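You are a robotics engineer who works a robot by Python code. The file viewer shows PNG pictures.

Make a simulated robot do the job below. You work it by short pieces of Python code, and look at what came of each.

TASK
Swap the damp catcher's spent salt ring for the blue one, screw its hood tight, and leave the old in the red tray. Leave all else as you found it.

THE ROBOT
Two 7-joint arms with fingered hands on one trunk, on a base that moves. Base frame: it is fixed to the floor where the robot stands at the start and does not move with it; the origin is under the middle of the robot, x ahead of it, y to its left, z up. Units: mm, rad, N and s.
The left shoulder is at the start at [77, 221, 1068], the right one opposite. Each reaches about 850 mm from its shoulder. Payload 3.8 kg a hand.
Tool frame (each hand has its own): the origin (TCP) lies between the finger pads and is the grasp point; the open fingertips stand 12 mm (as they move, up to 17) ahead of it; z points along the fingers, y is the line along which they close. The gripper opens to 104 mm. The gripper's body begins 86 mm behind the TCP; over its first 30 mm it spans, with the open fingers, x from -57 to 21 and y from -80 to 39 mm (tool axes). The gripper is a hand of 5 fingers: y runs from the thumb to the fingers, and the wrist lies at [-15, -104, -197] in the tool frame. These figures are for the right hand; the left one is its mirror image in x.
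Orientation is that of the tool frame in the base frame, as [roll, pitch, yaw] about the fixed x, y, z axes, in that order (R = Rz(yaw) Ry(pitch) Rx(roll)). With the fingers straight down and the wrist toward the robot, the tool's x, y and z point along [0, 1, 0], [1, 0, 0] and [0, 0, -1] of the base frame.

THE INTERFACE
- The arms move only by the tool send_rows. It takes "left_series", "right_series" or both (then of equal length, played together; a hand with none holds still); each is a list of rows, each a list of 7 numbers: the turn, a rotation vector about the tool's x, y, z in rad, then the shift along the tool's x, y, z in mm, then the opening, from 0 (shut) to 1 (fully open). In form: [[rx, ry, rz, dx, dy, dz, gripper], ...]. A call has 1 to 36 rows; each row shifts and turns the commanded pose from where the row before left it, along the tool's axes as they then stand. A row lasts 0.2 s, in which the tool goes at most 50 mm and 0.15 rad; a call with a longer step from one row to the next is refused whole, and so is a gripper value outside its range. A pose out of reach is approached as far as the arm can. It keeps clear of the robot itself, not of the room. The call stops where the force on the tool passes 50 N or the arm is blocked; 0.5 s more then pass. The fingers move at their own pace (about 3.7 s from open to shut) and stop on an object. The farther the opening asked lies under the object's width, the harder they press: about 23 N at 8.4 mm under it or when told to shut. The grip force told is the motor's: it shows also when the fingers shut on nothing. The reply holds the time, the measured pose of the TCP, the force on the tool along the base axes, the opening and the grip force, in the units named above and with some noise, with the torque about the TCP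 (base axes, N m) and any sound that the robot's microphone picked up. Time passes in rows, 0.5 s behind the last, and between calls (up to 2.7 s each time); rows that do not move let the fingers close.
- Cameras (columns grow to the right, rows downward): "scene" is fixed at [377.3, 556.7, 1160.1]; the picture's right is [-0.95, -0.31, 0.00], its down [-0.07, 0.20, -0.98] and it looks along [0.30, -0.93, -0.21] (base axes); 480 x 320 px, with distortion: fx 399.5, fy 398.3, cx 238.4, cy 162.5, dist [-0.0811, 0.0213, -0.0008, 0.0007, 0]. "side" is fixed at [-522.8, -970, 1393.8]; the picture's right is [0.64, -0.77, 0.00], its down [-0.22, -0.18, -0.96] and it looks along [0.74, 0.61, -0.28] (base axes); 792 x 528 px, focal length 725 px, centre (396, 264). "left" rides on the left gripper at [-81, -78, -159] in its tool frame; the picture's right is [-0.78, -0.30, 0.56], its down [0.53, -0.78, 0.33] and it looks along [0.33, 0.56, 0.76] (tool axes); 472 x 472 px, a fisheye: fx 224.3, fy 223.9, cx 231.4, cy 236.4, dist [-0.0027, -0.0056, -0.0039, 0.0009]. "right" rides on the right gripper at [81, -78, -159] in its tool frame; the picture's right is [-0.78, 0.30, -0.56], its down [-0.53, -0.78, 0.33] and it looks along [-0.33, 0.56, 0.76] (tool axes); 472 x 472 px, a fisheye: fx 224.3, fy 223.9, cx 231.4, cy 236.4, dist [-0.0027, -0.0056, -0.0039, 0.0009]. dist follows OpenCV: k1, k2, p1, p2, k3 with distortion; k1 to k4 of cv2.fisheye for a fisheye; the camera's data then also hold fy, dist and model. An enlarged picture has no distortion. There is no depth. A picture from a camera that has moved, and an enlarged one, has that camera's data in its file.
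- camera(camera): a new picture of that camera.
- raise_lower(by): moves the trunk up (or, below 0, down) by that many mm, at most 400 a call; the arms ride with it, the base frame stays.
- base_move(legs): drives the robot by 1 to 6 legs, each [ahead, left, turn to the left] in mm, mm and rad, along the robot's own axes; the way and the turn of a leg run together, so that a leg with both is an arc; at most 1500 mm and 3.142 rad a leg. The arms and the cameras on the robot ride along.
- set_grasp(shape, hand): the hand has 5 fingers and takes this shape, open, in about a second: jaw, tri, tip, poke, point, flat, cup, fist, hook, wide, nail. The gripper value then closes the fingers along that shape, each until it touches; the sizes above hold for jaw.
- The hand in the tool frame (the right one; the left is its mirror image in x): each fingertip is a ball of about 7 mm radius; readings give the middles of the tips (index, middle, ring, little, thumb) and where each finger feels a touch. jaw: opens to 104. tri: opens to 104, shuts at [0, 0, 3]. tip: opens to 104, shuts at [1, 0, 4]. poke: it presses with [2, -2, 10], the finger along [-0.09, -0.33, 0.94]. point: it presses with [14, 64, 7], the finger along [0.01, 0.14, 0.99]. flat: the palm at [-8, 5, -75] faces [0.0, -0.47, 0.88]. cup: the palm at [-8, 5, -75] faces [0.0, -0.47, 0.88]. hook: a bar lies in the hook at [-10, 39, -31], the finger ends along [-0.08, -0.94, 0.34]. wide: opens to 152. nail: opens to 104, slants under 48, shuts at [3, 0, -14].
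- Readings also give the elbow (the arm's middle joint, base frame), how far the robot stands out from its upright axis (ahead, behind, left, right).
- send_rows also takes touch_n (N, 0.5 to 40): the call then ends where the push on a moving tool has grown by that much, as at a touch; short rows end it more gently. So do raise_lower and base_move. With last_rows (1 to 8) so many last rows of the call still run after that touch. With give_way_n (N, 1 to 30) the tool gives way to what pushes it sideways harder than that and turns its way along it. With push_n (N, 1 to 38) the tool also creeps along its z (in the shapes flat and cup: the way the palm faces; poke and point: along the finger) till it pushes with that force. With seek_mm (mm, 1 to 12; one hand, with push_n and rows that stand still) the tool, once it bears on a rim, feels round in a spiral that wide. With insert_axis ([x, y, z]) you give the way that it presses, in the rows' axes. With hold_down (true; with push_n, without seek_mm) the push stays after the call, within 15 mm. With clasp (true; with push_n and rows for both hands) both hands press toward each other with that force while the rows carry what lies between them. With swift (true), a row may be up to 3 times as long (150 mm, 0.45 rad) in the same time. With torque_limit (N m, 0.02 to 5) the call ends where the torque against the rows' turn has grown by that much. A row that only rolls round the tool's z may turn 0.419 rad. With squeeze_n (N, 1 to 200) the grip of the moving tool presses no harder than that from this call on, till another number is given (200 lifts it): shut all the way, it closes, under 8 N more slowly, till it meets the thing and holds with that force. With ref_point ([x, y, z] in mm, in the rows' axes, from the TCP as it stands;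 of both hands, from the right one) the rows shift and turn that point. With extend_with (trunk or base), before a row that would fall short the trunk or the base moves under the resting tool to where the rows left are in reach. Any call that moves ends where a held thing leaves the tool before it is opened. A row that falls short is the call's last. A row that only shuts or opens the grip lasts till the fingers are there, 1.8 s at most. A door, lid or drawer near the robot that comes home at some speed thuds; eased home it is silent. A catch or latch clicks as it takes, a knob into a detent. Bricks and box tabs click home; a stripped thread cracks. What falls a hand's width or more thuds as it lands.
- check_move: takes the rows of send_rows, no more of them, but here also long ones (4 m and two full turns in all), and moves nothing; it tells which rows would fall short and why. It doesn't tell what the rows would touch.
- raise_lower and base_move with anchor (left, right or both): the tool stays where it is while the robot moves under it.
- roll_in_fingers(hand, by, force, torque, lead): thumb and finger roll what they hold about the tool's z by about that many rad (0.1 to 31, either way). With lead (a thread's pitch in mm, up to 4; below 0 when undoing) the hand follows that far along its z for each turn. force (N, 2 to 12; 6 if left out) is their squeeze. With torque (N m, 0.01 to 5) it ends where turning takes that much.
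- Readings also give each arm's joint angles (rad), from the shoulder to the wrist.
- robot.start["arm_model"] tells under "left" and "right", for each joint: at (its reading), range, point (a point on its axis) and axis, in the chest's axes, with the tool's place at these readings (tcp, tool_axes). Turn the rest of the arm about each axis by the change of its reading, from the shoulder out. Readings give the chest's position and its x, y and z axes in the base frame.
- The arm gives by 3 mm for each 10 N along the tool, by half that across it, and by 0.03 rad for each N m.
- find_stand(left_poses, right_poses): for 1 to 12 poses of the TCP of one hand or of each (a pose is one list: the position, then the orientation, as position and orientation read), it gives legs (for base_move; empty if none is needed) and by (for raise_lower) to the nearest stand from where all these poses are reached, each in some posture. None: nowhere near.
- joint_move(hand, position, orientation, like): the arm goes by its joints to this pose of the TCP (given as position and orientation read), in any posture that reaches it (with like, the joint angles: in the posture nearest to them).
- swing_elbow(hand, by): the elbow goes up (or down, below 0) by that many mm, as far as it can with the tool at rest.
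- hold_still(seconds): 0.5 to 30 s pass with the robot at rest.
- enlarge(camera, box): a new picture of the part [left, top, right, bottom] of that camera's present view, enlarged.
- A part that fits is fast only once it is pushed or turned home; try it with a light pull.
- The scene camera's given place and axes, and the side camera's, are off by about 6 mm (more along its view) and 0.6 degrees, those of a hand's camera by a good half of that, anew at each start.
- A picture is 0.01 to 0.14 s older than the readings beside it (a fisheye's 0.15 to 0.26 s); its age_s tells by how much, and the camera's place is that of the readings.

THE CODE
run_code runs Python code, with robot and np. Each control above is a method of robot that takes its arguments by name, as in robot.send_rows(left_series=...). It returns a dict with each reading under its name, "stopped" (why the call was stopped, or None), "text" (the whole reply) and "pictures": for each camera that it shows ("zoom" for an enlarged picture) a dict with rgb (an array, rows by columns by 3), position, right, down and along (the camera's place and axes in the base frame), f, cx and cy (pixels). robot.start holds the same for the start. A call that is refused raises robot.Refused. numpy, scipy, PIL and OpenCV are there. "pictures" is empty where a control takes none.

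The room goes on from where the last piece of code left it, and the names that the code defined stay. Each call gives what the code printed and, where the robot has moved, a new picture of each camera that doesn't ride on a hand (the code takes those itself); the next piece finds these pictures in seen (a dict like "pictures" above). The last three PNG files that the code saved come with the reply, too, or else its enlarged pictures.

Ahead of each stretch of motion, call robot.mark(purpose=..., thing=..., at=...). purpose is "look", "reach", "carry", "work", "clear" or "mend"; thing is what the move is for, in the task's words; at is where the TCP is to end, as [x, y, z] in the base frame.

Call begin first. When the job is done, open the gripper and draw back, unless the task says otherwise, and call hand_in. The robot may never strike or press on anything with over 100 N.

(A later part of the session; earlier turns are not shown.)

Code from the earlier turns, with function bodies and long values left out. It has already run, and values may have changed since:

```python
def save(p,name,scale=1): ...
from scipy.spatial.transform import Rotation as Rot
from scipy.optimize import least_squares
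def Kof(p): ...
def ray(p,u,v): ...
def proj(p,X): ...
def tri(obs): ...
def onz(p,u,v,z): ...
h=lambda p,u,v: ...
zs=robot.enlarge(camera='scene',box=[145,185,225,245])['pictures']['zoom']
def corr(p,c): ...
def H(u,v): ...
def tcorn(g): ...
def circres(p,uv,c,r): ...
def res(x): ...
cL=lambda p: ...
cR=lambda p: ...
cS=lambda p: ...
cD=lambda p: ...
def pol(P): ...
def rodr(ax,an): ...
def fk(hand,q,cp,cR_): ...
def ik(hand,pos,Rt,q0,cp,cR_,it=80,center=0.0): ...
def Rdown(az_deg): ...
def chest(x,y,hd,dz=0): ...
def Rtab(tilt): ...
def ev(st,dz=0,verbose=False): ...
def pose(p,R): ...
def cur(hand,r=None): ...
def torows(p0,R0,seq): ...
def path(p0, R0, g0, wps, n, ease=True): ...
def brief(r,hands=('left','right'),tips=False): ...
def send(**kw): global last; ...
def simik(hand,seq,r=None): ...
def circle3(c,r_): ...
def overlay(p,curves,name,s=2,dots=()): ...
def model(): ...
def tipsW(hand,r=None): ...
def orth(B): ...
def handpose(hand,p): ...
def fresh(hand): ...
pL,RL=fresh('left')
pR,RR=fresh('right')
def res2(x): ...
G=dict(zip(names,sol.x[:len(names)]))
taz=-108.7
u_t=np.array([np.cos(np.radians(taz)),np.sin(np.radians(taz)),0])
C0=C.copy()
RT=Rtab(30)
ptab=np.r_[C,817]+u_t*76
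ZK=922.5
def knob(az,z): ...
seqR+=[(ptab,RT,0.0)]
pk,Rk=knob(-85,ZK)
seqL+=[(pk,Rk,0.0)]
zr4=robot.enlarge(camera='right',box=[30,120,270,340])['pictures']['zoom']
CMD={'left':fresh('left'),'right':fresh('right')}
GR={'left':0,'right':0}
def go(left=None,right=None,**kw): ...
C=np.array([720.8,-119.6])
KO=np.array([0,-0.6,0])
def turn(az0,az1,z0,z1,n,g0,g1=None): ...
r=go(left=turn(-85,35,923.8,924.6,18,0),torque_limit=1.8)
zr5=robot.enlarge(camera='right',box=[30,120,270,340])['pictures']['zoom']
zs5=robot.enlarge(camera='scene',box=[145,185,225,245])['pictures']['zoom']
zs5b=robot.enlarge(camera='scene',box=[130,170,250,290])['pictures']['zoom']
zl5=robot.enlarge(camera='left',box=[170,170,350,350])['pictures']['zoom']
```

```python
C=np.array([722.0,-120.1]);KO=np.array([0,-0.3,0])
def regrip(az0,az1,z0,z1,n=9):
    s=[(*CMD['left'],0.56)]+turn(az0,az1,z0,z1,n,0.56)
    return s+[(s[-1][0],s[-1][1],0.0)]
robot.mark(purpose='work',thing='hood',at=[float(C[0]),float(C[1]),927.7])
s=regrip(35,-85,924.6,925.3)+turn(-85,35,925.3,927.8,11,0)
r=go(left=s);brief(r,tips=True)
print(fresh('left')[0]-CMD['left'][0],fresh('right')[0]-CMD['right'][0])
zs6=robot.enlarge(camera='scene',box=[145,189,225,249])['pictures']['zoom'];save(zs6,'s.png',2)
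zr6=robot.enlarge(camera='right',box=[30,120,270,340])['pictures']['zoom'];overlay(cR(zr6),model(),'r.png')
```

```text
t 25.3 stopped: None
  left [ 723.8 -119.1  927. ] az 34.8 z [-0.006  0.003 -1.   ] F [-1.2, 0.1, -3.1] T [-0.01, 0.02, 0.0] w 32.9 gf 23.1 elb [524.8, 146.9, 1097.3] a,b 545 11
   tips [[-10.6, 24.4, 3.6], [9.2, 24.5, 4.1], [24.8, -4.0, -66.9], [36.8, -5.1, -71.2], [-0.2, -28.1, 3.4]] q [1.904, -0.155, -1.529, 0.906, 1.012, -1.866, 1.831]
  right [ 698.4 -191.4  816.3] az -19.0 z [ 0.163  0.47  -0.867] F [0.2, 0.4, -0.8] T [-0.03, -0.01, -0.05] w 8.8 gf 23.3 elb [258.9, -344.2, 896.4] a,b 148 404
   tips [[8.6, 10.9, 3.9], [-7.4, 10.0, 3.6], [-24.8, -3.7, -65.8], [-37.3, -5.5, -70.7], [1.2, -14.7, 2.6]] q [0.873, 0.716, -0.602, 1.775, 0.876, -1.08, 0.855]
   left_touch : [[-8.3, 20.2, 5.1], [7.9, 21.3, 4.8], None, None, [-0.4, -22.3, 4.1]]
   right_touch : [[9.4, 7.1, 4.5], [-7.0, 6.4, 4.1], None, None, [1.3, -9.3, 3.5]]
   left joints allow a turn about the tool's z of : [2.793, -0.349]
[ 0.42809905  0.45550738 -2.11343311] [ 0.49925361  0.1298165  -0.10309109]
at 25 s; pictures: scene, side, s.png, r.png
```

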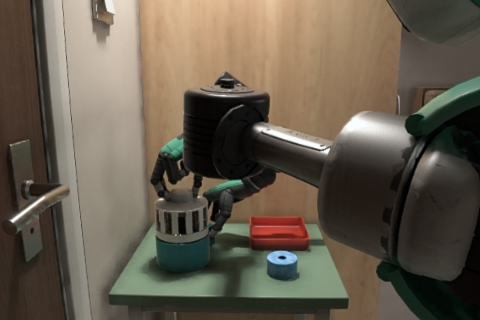

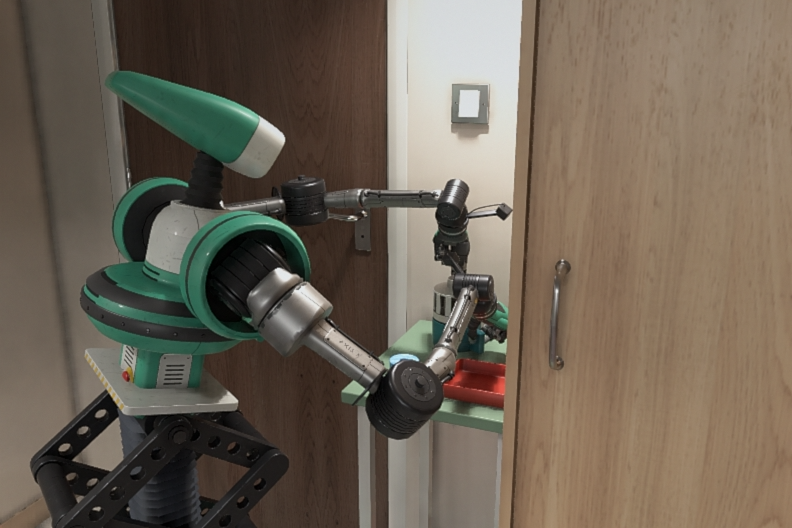

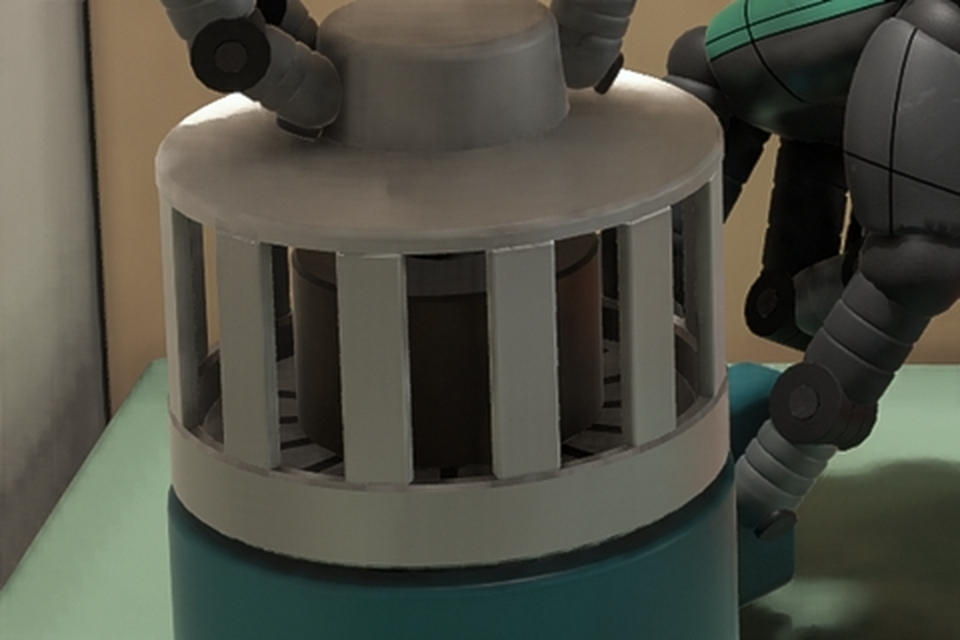

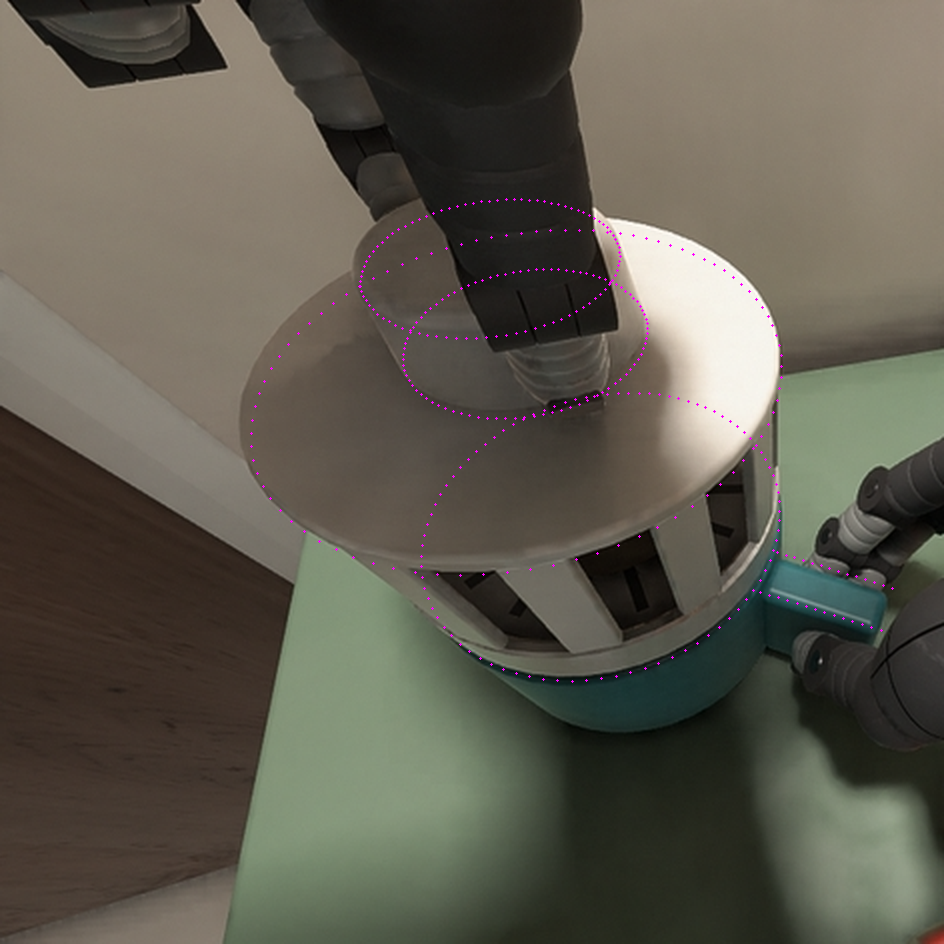

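```python
nstroke=2
def undo():
    global nstroke
    z0=923.0+1.33*nstroke
    robot.mark(purpose='work',thing='hood',at=[float(C[0]),float(C[1]),z0+2.8])
    s=regrip(35,-85,CMD['left'][0][2],z0,8)+turn(-85,35,z0,z0+2.8,10,0)
    r=go(left=s);brief(r);nstroke+=1
    zs_=robot.enlarge(camera='scene',box=[145,189,225,249])['pictures']['zoom'];save(zs_,'s.png',2)
    return r
r=undo()
```

```text
t 32.0 stopped: None
  left [ 722.3 -118.5  928.7] az 35.2 z [ 0.003 -0.    -1.   ] F [-1.0, 0.8, -1.0] T [-0.05, 0.08, -0.03] w 32.9 gf 23.3 elb [525.7, 146.3, 1098.1] a,b 546 12
  right [ 698.5 -191.4  816.4] az -19.0 z [ 0.163  0.47  -0.867] F [1.3, -0.8, 0.3] T [0.01, 0.01, -0.02] w 9.1 gf 23.1 elb [258.9, -344.2, 896.4] a,b 148 404
   left_touch : [[-8.1, 19.8, 5.5], [7.2, 20.0, 4.7], None, None, [0.6, -24.0, 4.3]]
   right_touch : [[9.1, 6.5, 4.0], [-8.2, 6.8, 4.5], None, None, [1.0, -9.0, 3.8]]
   left joints allow a turn about the tool's z of : [2.793, -0.349]
at 32 s; pictures: scene, side, s.png
```

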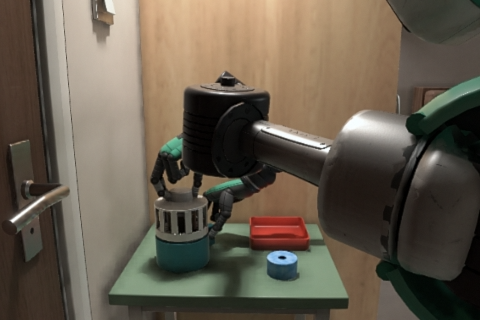

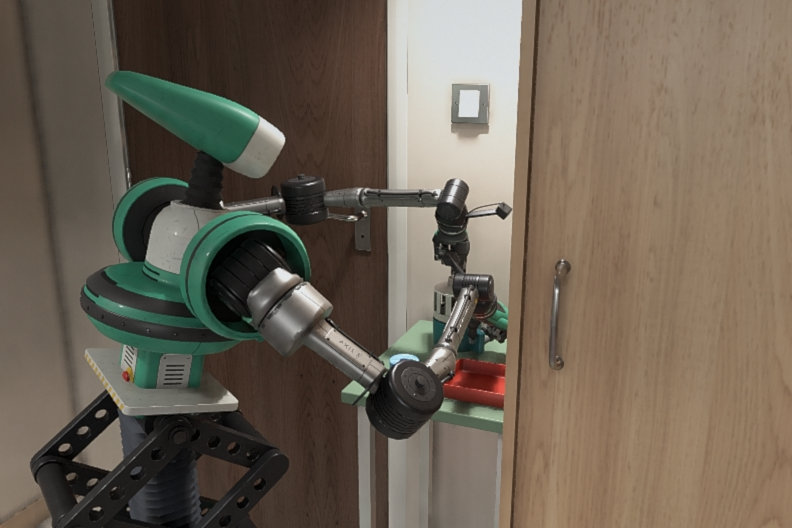

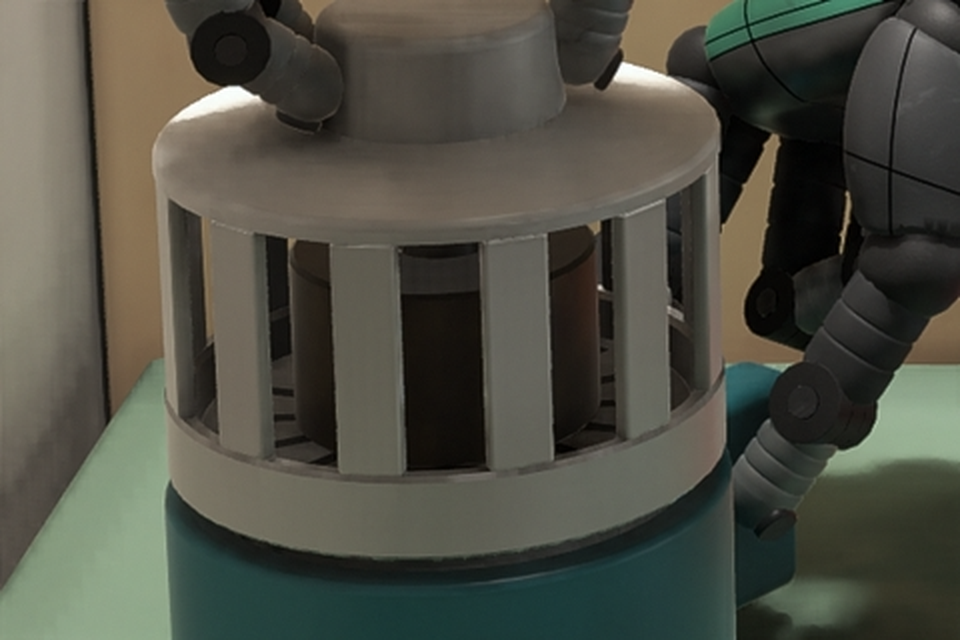

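```python
z=CMD['left'][0][2]
robot.mark(purpose='work',thing='hood',at=[float(C[0]),float(C[1]),float(z+2)])
r=go(left=turn(35,35,z,z+2,2,0));brief(r)
zs_=robot.enlarge(camera='scene',box=[145,189,225,249])['pictures']['zoom'];save(zs_,'s.png',2)
```

```text
t 32.7 stopped: None
  left [ 724.  -119.5  928.3] az 35.1 z [ 0.002  0.    -1.   ] F [-0.3, -0.2, -4.8] T [-0.02, 0.04, -0.02] w 32.8 gf 23.4 elb [523.9, 143.2, 1100.1] a,b 543 15
  right [ 698.  -192.   817.8] az -19.1 z [ 0.162  0.472 -0.866] F [0.4, 1.4, 1.5] T [0.01, -0.02, -0.06] w 9.1 gf 23.0 elb [258.9, -344.2, 896.4] a,b 148 404
   left_touch : [[-7.0, 21.4, 5.6], [7.1, 19.7, 4.6], None, None, [0.0, -22.9, 4.3]]
   right_touch : [[9.6, 7.8, 3.2], [-8.8, 7.0, 3.7], None, None, [1.0, -9.7, 2.6]]
   left joints allow a turn about the tool's z of : [2.793, -0.349]
at 33 s; pictures: scene, side, s.png
```

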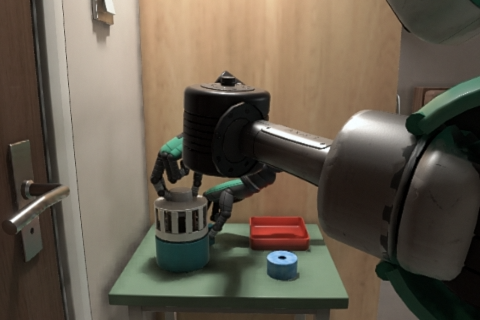

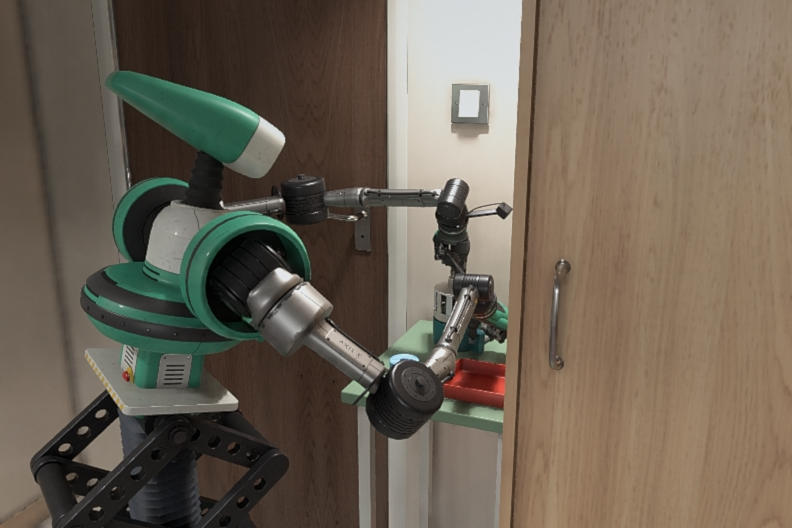

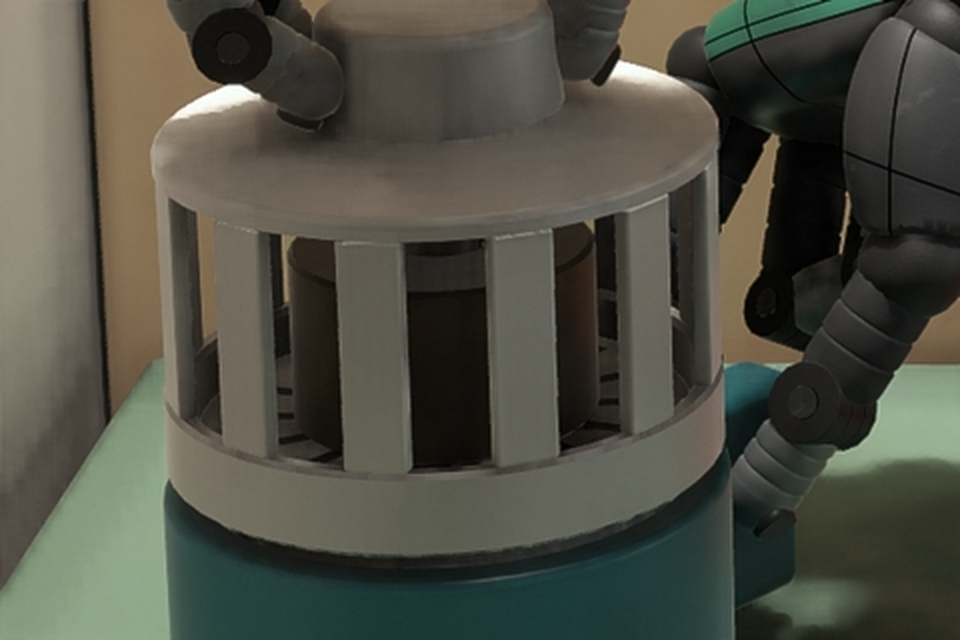

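```python
def undo():
    global nstroke
    z0=923.0+1.33*nstroke
    robot.mark(purpose='work',thing='hood',at=[float(C[0]),float(C[1]),z0+4])
    p,R=knob(35,z0+.7)
    s=[(p,R,0),(p,R,.56)]+turn(35,-85,z0+.7,z0,8,.56)+[(*knob(-85,z0),0)]
    t=turn(-85,35,z0,z0+1.6,10,0)
    t=[(p+[0,0,e],R,g) for (p,R,g),e in zip(t,[0]*7+[.6,1.6,2.4])]
    r=go(left=s+t);brief(r);nstroke+=1
    zs_=robot.enlarge(camera='scene',box=[145,189,225,249])['pictures']['zoom'];save(zs_,'s.png',2)
    return r
r=undo()
```

```text
t 39.6 stopped: None
  left [ 721.4 -120.1  929.4] az 35.1 z [-0.002  0.001 -1.   ] F [-0.8, -1.0, -3.6] T [-0.02, 0.06, -0.03] w 33.3 gf 23.1 elb [528.5, 146.5, 1102.8] a,b 548 13
  right [ 698.  -191.7  818. ] az -18.9 z [ 0.161  0.474 -0.866] F [0.2, 1.3, -0.4] T [-0.01, 0.01, 0.04] w 9.8 gf 22.8 elb [258.9, -344.2, 896.4] a,b 148 404
   left_touch : [[-8.4, 20.2, 4.8], [6.5, 21.9, 5.5], None, None, [-0.1, -22.8, 4.0]]
   right_touch : [[9.3, 7.0, 3.6], [-9.7, 6.7, 4.6], None, None, [-0.2, -8.4, 2.3]]
   left joints allow a turn about the tool's z of : [2.793, -0.349]
at 40 s; pictures: scene, side, s.png
```

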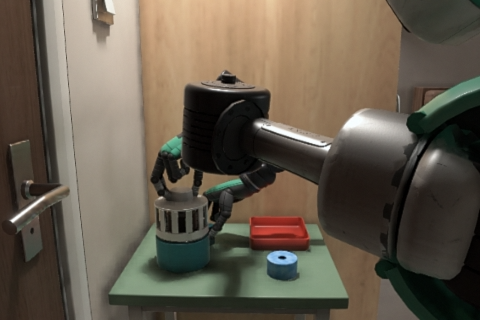

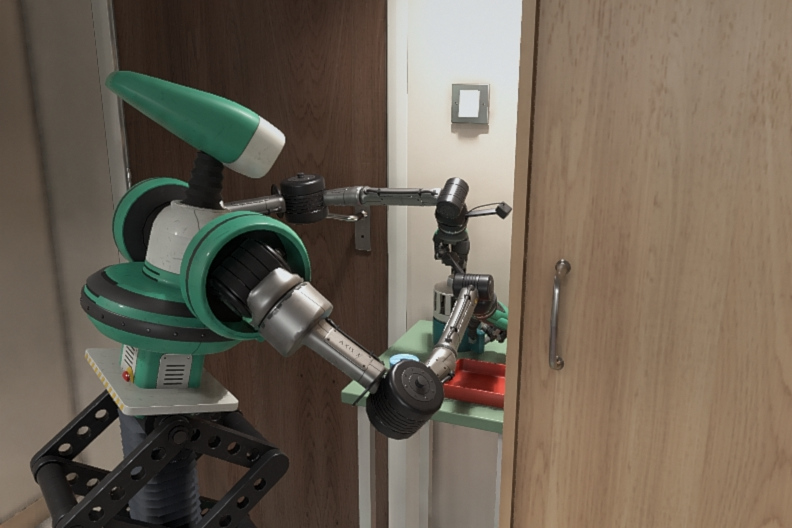

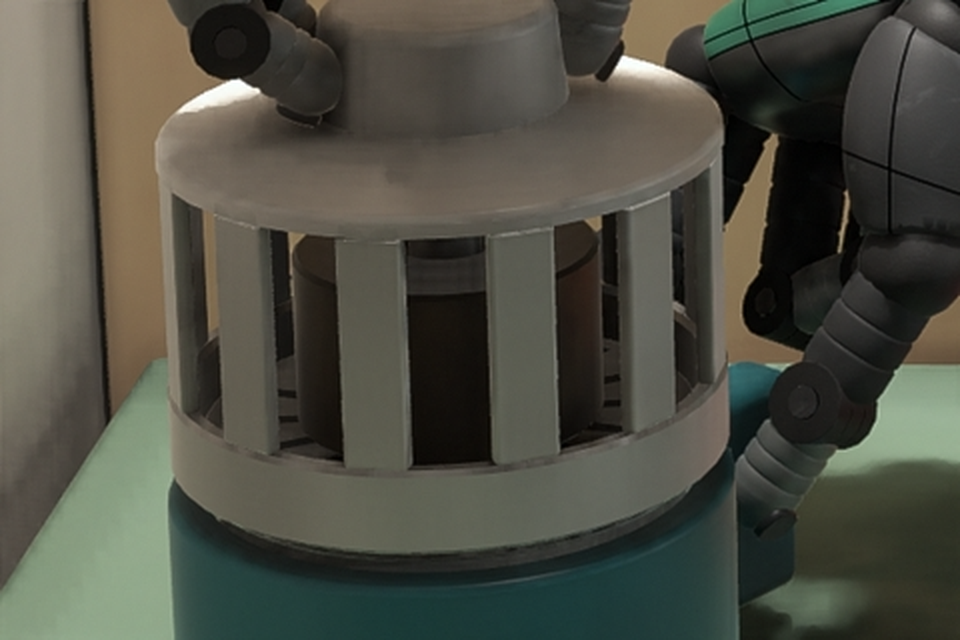

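```python
r=undo()
```

```text
t 46.9 stopped: None
  left [ 724.2 -119.4  933.1] az 34.9 z [-0.004 -0.    -1.   ] F [0.2, -0.6, -0.5] T [-0.01, 0.0, -0.03] w 33.4 gf 22.9 elb [527.4, 145.1, 1109.1] a,b 547 14
  right [ 698.5 -193.2  818.3] az -19.0 z [ 0.163  0.47  -0.867] F [0.7, 0.7, 1.6] T [0.0, -0.06, -0.03] w 9.4 gf 23.2 elb [258.9, -344.2, 896.4] a,b 148 404
   left_touch : [[-8.3, 21.6, 4.5], [6.9, 20.7, 4.7], None, None, [-1.1, -23.1, 4.5]]
   right_touch : [[7.7, 6.5, 3.8], [-11.4, 7.0, 4.1], None, None, [-0.9, -9.5, 2.8]]
   left joints allow a turn about the tool's z of : [2.793, -0.175]
at 47 s; pictures: scene, side, s.png
```

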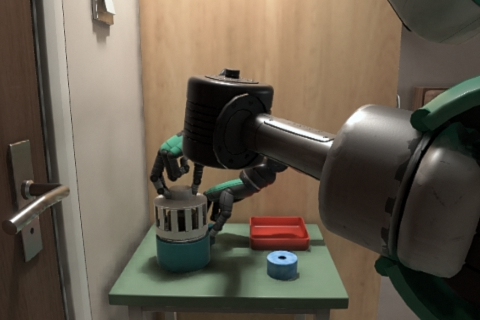

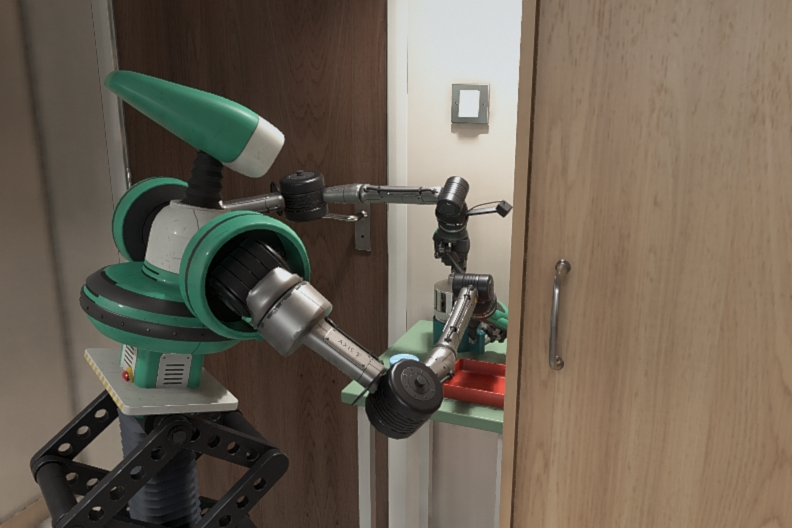

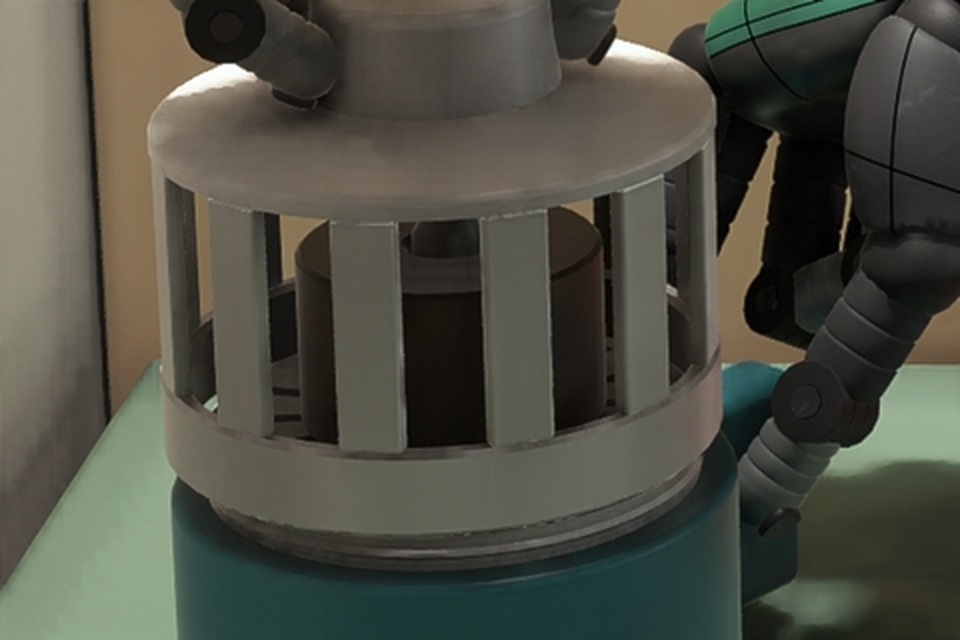

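```python
pL,RL=CMD['left'];pR,RR=CMD['right'];ZFREE=pL[2]
park=np.array([635,95,1018.]);Rpark=Rdown(10)
sL=path(pL,RL,0,[(.12,pL+[-1,0,12],RL,0),(.5,pL+[-2,2,86],RL,0),(1,park,Rpark,0)],19)
RO=Rdown(22);pO=np.array([721,-120,945.])
Rmid=Rot.from_rotvec(Rot.from_matrix(RO@RR.T).as_rotvec()*.6).as_matrix()@RR
sR=[(pR,RR,0)]*6+[(pR,RR,.45)]*4+path(pR,RR,.45,[(.35,pR-RR[:,2]*55+[0,0,10],RR,.55),(.7,np.array([703,-178,938]),Rmid,.75),(1,pO,RO,.78)],17)
print(robot.check_move(left_series=torows(pL,RL,sL+[sL[-1]]*(len(sR)-len(sL))),right_series=torows(pR,RR,sR))['text'])
simik('left',sL[2::2]);simik('right',sR[12::2])
```

```text
every row is in reach
left fingertips at the last pose, as now bent (base frame): [[662.0, 90.0, 1015.0], [659.0, 108.0, 1015.0], [627.0, 118.0, 1085.0], [625.0, 130.0, 1090.0], [610.0, 89.0, 1016.0]]
right fingertips at the last pose, as now bent (base frame): [[727.0, -108.0, 942.0], [735.0, -126.0, 943.0], [726.0, -144.0, 1013.0], [729.0, -156.0, 1018.0], [708.0, -126.0, 944.0]]
[ 721. -120.  942.] 0 [ 1.96 -0.16 -1.58  0.9   1.09 -1.85  1.84] elb [ 524.  144. 1113.] 543 14 wr 552 342
[ 721. -120.  961.] 0 [ 1.99 -0.17 -1.56  0.88  1.1  -1.87  1.81] elb [ 521.  142. 1122.] 540 15 wr 551 342
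[ 721. -119.  993.] 0 [ 2.04 -0.19 -1.54  0.82  1.11 -1.9   1.76] elb [ 515.  138. 1137.] 533 17 wr 551 341
[ 720. -118. 1017.] 0 [ 2.09 -0.21 -1.52  0.78  1.12 -1.92  1.72] elb [ 509.  135. 1148.] 526 18 wr 551 340
[ 715. -105. 1018.] 0 [ 2.08 -0.12 -1.51  0.93  1.13 -1.94  1.76] elb [ 522.  157. 1150.] 545 1 wr 550 324
[ 697.  -61. 1018.] 0 [ 2.07  0.12 -1.48  1.31  1.16 -1.97  1.81] elb [ 548.  222. 1149.] 589 -53 wr 545 266
[ 6.730e+02 -1.000e+00  1.018e+03] 0 [ 2.06  0.38 -1.44  1.68  1.2  -1.98  1.8 ] elb [ 559.  296. 1145.] 621 -122 wr 539 189
[ 651.   55. 1018.] 0 [ 2.05  0.61 -1.39  1.96  1.23 -1.96  1.74] elb [ 553.  363. 1138.] 634 -188 wr 535 117
[ 635.   95. 1018.] 0 [ 2.05  0.78 -1.36  2.12  1.26 -1.93  1.66] elb [ 538.  410. 1131.] 634 -236 wr 533 66
[ 692. -208.  836.] 0 [ 0.88  0.75 -0.57  1.78  0.93 -1.1   0.83] elb [ 250. -354.  906.] 136 411 wr 452 429
[ 689. -216.  856.] 0 [ 0.91  0.77 -0.55  1.8   0.97 -1.14  0.82] elb [ 250. -359.  914.] 135 416 wr 447 436
[ 689. -218.  881.] 0 [ 0.96  0.77 -0.54  1.8   1.   -1.19  0.82] elb [ 257. -362.  922.] 141 421 wr 446 437
[ 694. -203.  915.] 0 [ 1.12  0.72 -0.6   1.75  1.05 -1.3   0.64] elb [ 288. -358.  942.] 172 426 wr 468 428
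[ 702. -180.  937.] 0 [ 1.27  0.64 -0.69  1.68  1.08 -1.39  0.42] elb [ 323. -346.  964.] 209 424 wr 497 408
[ 710. -158.  942.] 0 [ 1.35  0.57 -0.75  1.63  1.08 -1.43  0.29] elb [ 344. -332.  975.] 233 418 wr 520 386
[ 716. -136.  945.] 0 [ 1.4   0.51 -0.8   1.58  1.06 -1.45  0.21] elb [ 361. -319.  984.] 253 410 wr 540 364
[ 721. -120.  945.] 0 [ 1.43  0.46 -0.83  1.55  1.05 -1.46  0.17] elb [ 372. -308.  989.] 267 403 wr 553 348
at 47 s; pictures: scene, side
```

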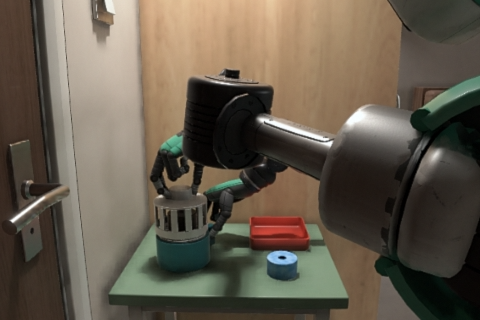

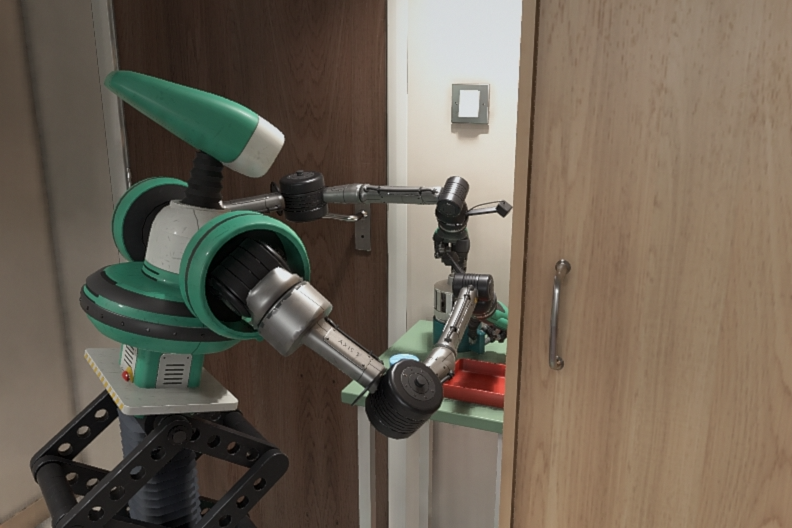

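```python
park=np.array([640,75,1018.])
sL=path(pL,RL,0,[(.12,pL+[-1,0,12],RL,0),(.5,pL+[-2,2,86],RL,0),(1,park,Rpark,0)],19)
robot.mark(purpose='carry',thing='hood',at=[float(v) for v in park])
r=go(left=sL,right=sR);brief(r,tips=True)
L7=robot.camera(camera='left')['pictures']['left'];R7=robot.camera(camera='right')['pictures']['right']
save(L7,'l.png',2);save(R7,'r.png',2)
zs7=robot.enlarge(camera='scene',box=[145,195,225,255])['pictures']['zoom'];save(zs7,'s.png',2)
```

```text
Traceback (most recent call last):
  File "code26", line 5, in <module>
    r=go(left=sL,right=sR);brief(r,tips=True)
  File "code18", line 11, in go
    r=send(**ar,**kw)
  File "code12", line 31, in send
    r=robot.send_rows(**kw);last=r;return r
Refused: row 20 steps farther than a row can; nothing moved
at 47 s; pictures: scene, side
```

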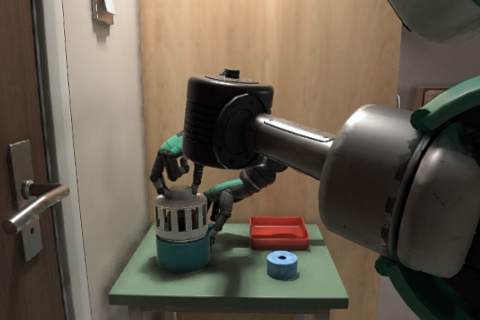

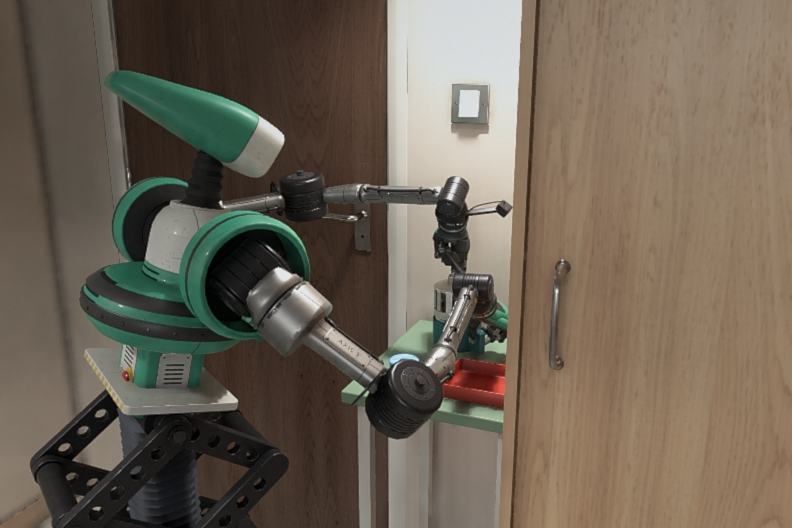

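```python
def Rint(R0,R1,t): return Rot.from_rotvec(Rot.from_matrix(R1@R0.T).as_rotvec()*t).as_matrix()@R0
def mx(h_,s):
    rw=np.array(torows(*CMD[h_],s));return np.linalg.norm(rw[:,:3],axis=1).max().round(3),np.linalg.norm(rw[:,3:6],axis=1).max().round(1)
sR=[(pR,RR,0)]*6+[(pR,RR,.45)]*4+path(pR,RR,.45,[(.33,pR-RR[:,2]*50+[0,0,12],Rint(RR,RO,.12),.55),(.68,np.array([703,-178,936]),Rint(RR,RO,.6),.75),(1,pO,RO,.78)],18)
print(mx('right',sR),mx('left',sL))
r=go(left=sL,right=sR);brief(r,tips=True)
L7=robot.camera(camera='left')['pictures']['left'];R7=robot.camera(camera='right')['pictures']['right']
save(L7,'l.png',2);save(R7,'r.png',2)
zs7=robot.enlarge(camera='scene',box=[145,195,225,255])['pictures']['zoom'];save(zs7,'s.png',2)
```

```text
(np.float64(0.103), np.float64(18.3)) (np.float64(0.063), np.float64(29.8))
t 53.1 stopped: None
  left [ 640.6   75.5 1019.4] az 9.9 z [ 0.001  0.005 -1.   ] F [-0.6, 0.6, -0.2] T [0.01, 0.01, 0.0] w 33.5 gf 22.8 elb [524.3, 394.3, 1183.8] a,b 616 -226
   tips [[-8.7, 24.7, 4.3], [9.5, 25.2, 3.8], [25.5, -5.6, -66.2], [36.7, -4.3, -70.4], [-0.2, -27.2, 3.6]] q [2.32, 0.716, -1.639, 2.054, 1.396, -1.758, 1.71]
  right [ 721.6 -119.8  946.4] az 22.1 z [ 0.002 -0.003 -1.   ] F [-0.3, 0.6, -0.2] T [-0.01, 0.03, -0.01] w 81.9 gf 0.1 elb [374.3, -307.5, 986.6] a,b 269 403
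   tips [[9.8, 45.9, 3.4], [-8.9, 47.0, 3.7], [-24.9, -6.2, -54.7], [-36.3, -7.9, -61.9], [-0.1, -48.4, 3.9]] q [1.429, 0.45, -0.819, 1.557, 1.044, -1.473, 0.164]
   left_touch : [[-7.9, 20.5, 4.7], [7.7, 21.3, 4.4], None, None, [0.2, -22.1, 2.8]]
   left joints allow a turn about the tool's z of : [4.014, -1.92]
   right joints allow a turn about the tool's z of : [2.443, -1.396]
at 53 s; pictures: scene, side, l.png, r.png, s.png
```

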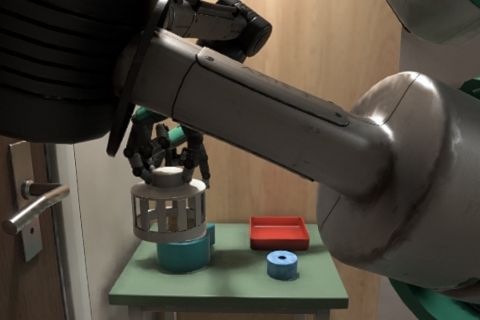

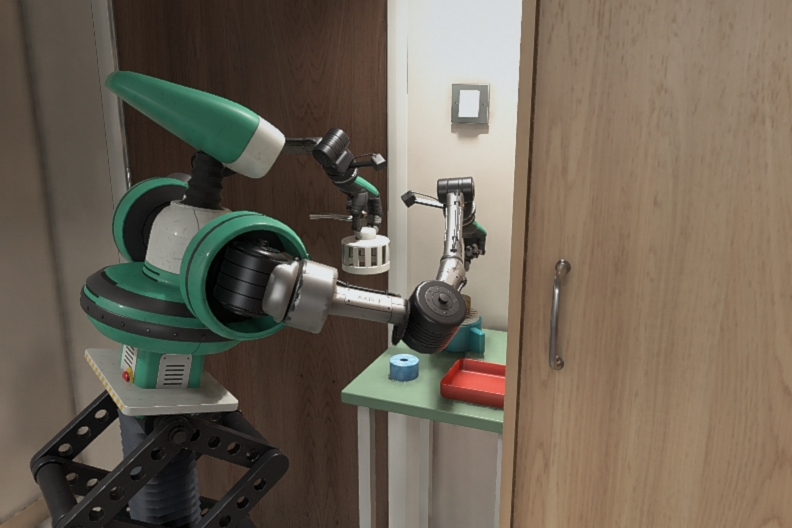

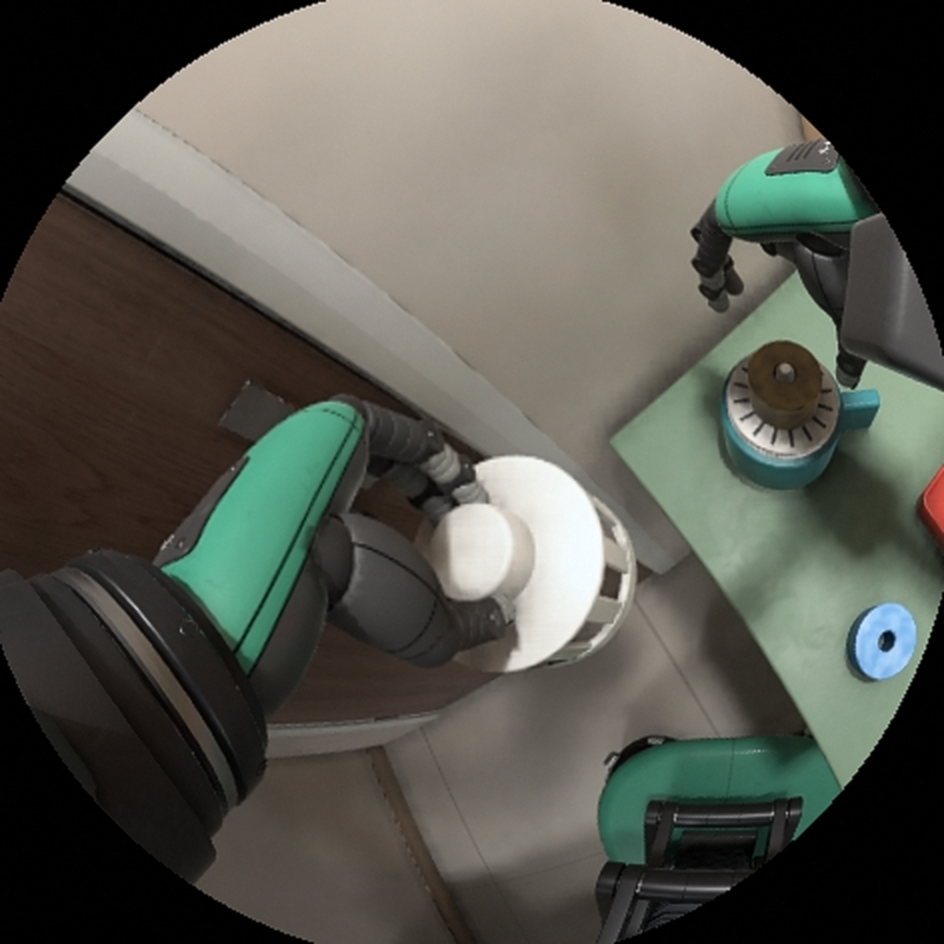

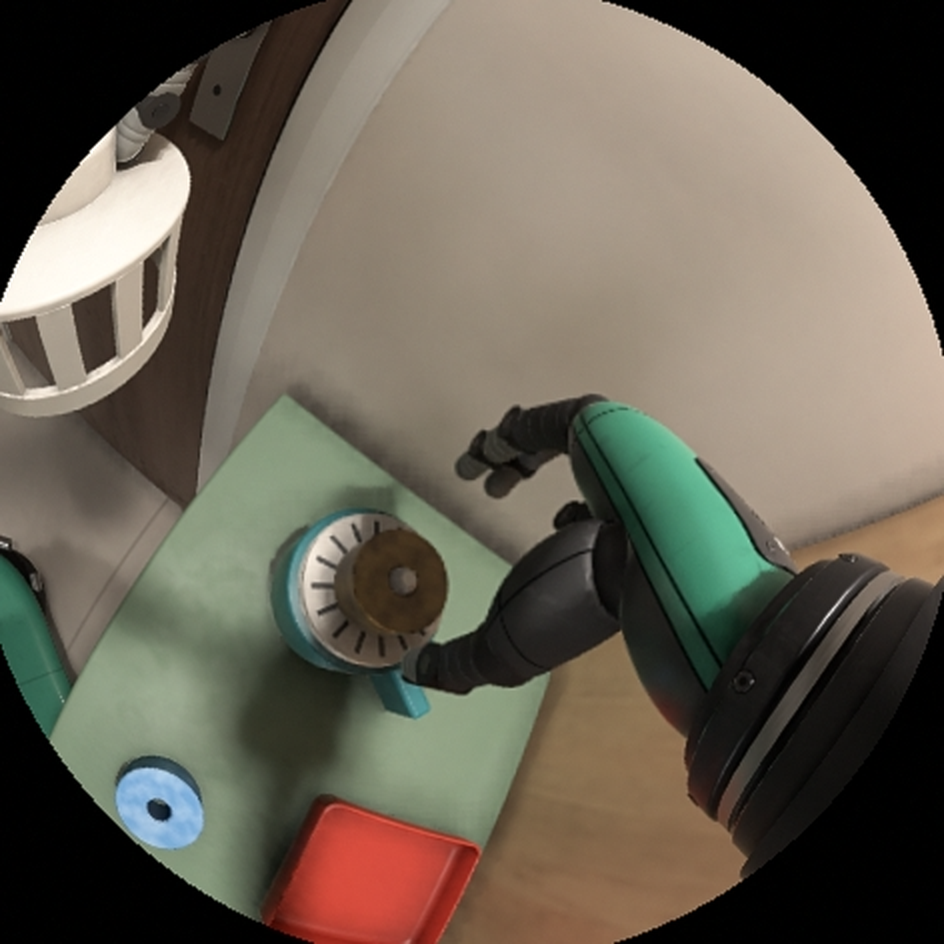

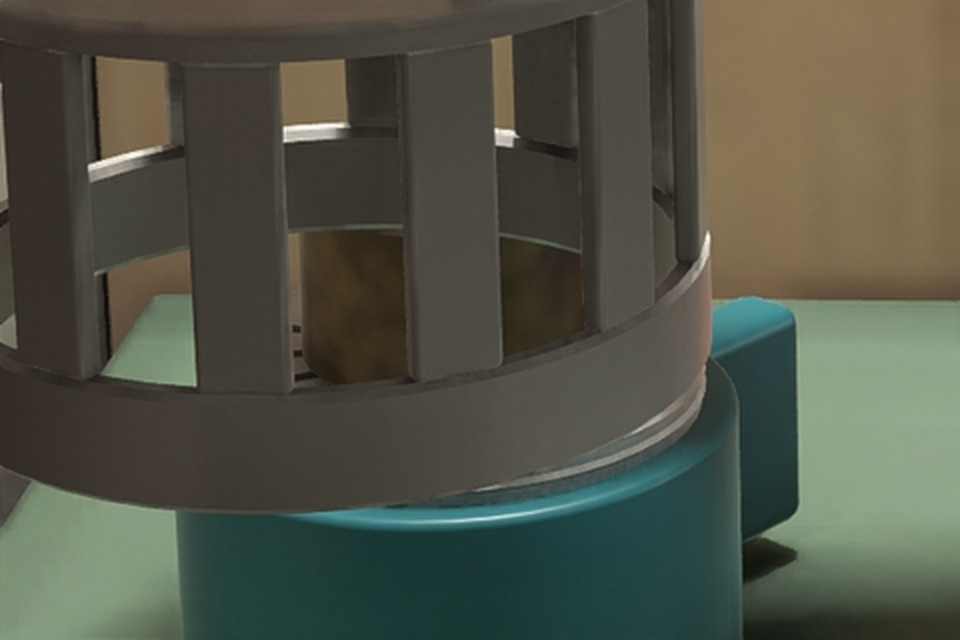

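```python
zl8=robot.enlarge(camera='left',box=[358,160,428,235])['pictures']['zoom'];zr8=robot.enlarge(camera='right',box=[135,245,235,345])['pictures']['zoom']
save(zl8,'l.png',2);save(zr8,'r.png',2)
print(fresh('right')[0]-CMD['right'][0],fresh('left')[0]-CMD['left'][0])
```

```text
[-0.15364781  0.0677331   0.30863808] [1.3165786  0.00993911 0.77506552]
at 53 s; pictures: l.png, r.png
```

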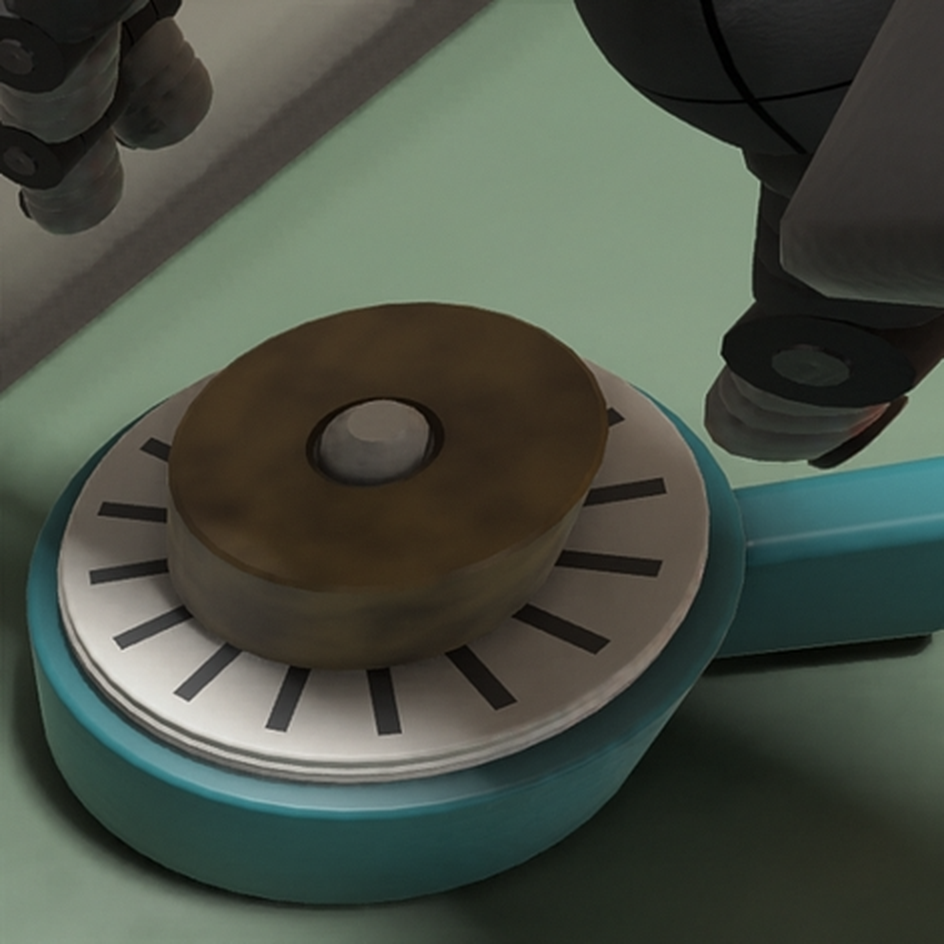

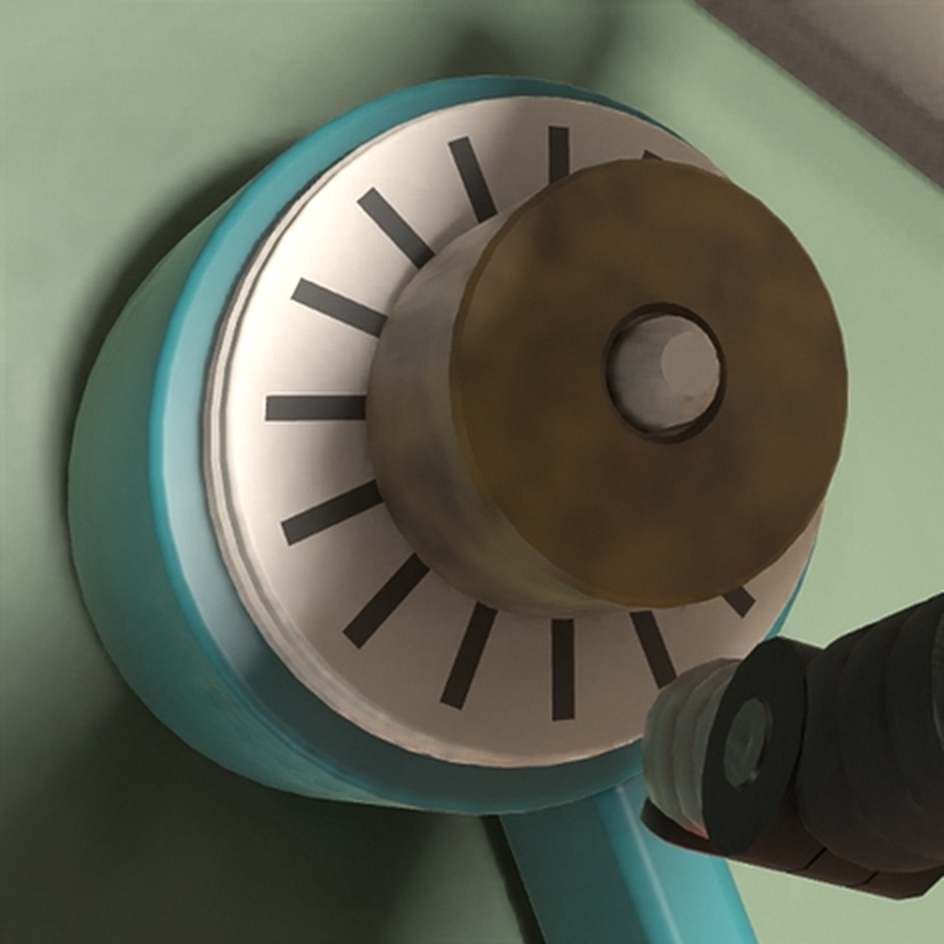

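```python
def fitc(obs,c0,r0,fixz=None,fixr=None):
    def f(x):
        r_=[]
        for p,uv in obs: r_+=circres(p,uv,x[:3],x[3])
        if fixz is not None: r_.append((x[2]-fixz)*20)
        if fixr is not None: r_.append((x[3]-fixr)*20)
        return r_
    s=least_squares(f,np.r_[c0,r0],diff_step=1e-5);return s.x.round(2),round(float(np.sqrt(np.mean(s.fun**2))),2)
HH=lambda l:[H(*a_) for a_ in l]
pl,pr=cL(zl8),cR(zr8)
print('post tip',tri([(pl,*H(378,421)),(pr,*H(688,363))]))
print('hole',tri([(pl,*H(375,441)),(pr,*H(665,373))]))
topL=HH([(168,470),(200,387),(290,324),(420,302),(540,328),(608,410),(575,500),(480,565),(340,593),(220,560)]);topR=HH([(449,390),(480,255),(560,178),(640,159),(750,192),(825,280),(848,380),(815,510),(730,593),(650,608),(550,580),(480,505)])
print('ring top',fitc([(pl,topL),(pr,topR)],[721,-120,883],29))
plL=HH([(60,570),(90,480),(160,405),(650,400),(708,510),(670,610),(560,705),(440,748),(320,760),(190,728),(100,660)]);plR=HH([(230,420),(260,275),(340,170),(440,110),(540,96),(650,122),(260,570),(350,695),(450,750),(550,762),(810,550)])
print('plate',fitc([(pl,plL),(pr,plR)],[721,-120,850],48))
print('ring bottom',fitc([(pl,HH([(185,605),(240,650),(330,670),(440,655),(520,608),(560,555)])),(pr,HH([(366,420),(385,320),(435,252),(385,505),(440,575),(520,614)]))],[721,-120,850],29))
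print('hole r',fitc([(pr,HH([(603,375),(625,320),(665,301),(710,322),(728,370),(710,420),(665,445),(620,422)]))],[721,-120,883],8,fixz=883))
print('post r',fitc([(pr,HH([(609,375),(628,332),(665,314),(700,415),(665,430),(625,412)]))],[721,-120,883],8,fixz=883))
print('tip r',fitc([(pr,HH([(661,363),(688,331),(715,363),(688,395)]))],[721,-120,893],4,fixz=893))
```

```text
post tip (array([ 731.9, -126.9,  874.9]), [0.3, 0.3])
hole (array([ 731.7, -127.1,  867.9]), [0.5, 0.5])
ring top (array([ 730.2 , -125.95,  870.2 ,   31.01]), 0.7)
plate (array([ 727.14, -123.97,  842.44,   48.42]), 0.9)
ring bottom (array([ 727.56, -124.3 ,  841.55,   29.98]), 0.47)
hole r (array([ 724.33, -123.68,  883.  ,    9.35]), 0.2)
post r (array([ 723.89, -123.41,  883.  ,    7.66]), 0.18)
tip r (array([ 722.65, -122.6 ,  893.  ,    4.  ]), 0.07)
at 53 s; pictures: none, as the robot has not moved
```

```python
def zfront(p,u,v,Cc,rad):
    o,d=ray(p,u,v);t=(np.linalg.norm(Cc-o[:2])-rad)/np.linalg.norm(d[:2]);return (o+d*t)[2].round(1)
print('ring top',zfront(cS(zs),*H(455,339),C0,28.8),'bottom',zfront(cS(zs),*H(458,511),C0,28.8),'seam',zfront(cS(zs),*H(455,624),C0,53.2))
for p_,t_,pl_ in ((pr,topR,plR),(pl,topL,plL)):
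    print(fitc([(p_,t_)],[721,-120,883],29,fixz=883),fitc([(p_,t_)],[721,-120,883],29,fixr=28.8),fitc([(p_,pl_)],[721,-120,850],48,fixz=850))
print(onz(pr,*H(665,373),883),onz(pl,*H(375,441),883))
for z in (886,889,892,895): print(z,onz(pr,*H(688,363),z),onz(pl,*H(378,421),z))
print('table corner',onz(cR(R7),*H(286,394),G['zt']),onz(cL(L7),*H(609,439),G['zt']),tcorn(G)['FL'])
print('blue',onz(cR(R7),*H(159,810),G['ring_z']),onz(cL(L7),*H(886,641),G['ring_z']))
print('base bottom',fitc([(pr,HH([(68,500),(90,380),(150,280),(90,625),(160,720),(260,785)]))],[721,-120,780],53,fixz=780))
```

```text
ring top 886.8 bottom 853.2 seam 841.7
(array([ 723.52, -123.33,  883.  ,   29.61]), 0.18) (array([ 720.65, -121.93,  889.03,   28.8 ]), 0.17) (array([ 723.53, -123.32,  850.  ,   47.57]), 0.21)
(array([ 724.65, -121.15,  883.  ,   29.31]), 0.25) (array([ 722.09, -119.37,  888.17,   28.8 ]), 0.24) (array([ 724.37, -120.91,  850.  ,   46.89]), 0.36)
[ 724.  -123.6  883. ] [ 724.8 -121.9  883. ]
886 [ 726.1 -124.3  886. ] [ 726.7 -123.   886. ]
889 [ 724.6 -123.5  889. ] [ 725.1 -121.9  889. ]
892 [ 723.1 -122.8  892. ] [ 723.6 -120.9  892. ]
895 [ 721.6 -122.1  895. ] [ 722.1 -119.8  895. ]
table corner [793.5  33.5 779.2] [795.8  36.3 779.2] [792.4856415   37.08346292 779.21492339]
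blue [ 519.2 -136.3  812.1] [ 520.2 -133.6  812.1]
base bottom (array([ 722.21, -123.6 ,  780.  ,   53.41]), 0.17)
at 53 s; pictures: none, as the robot has not moved
```

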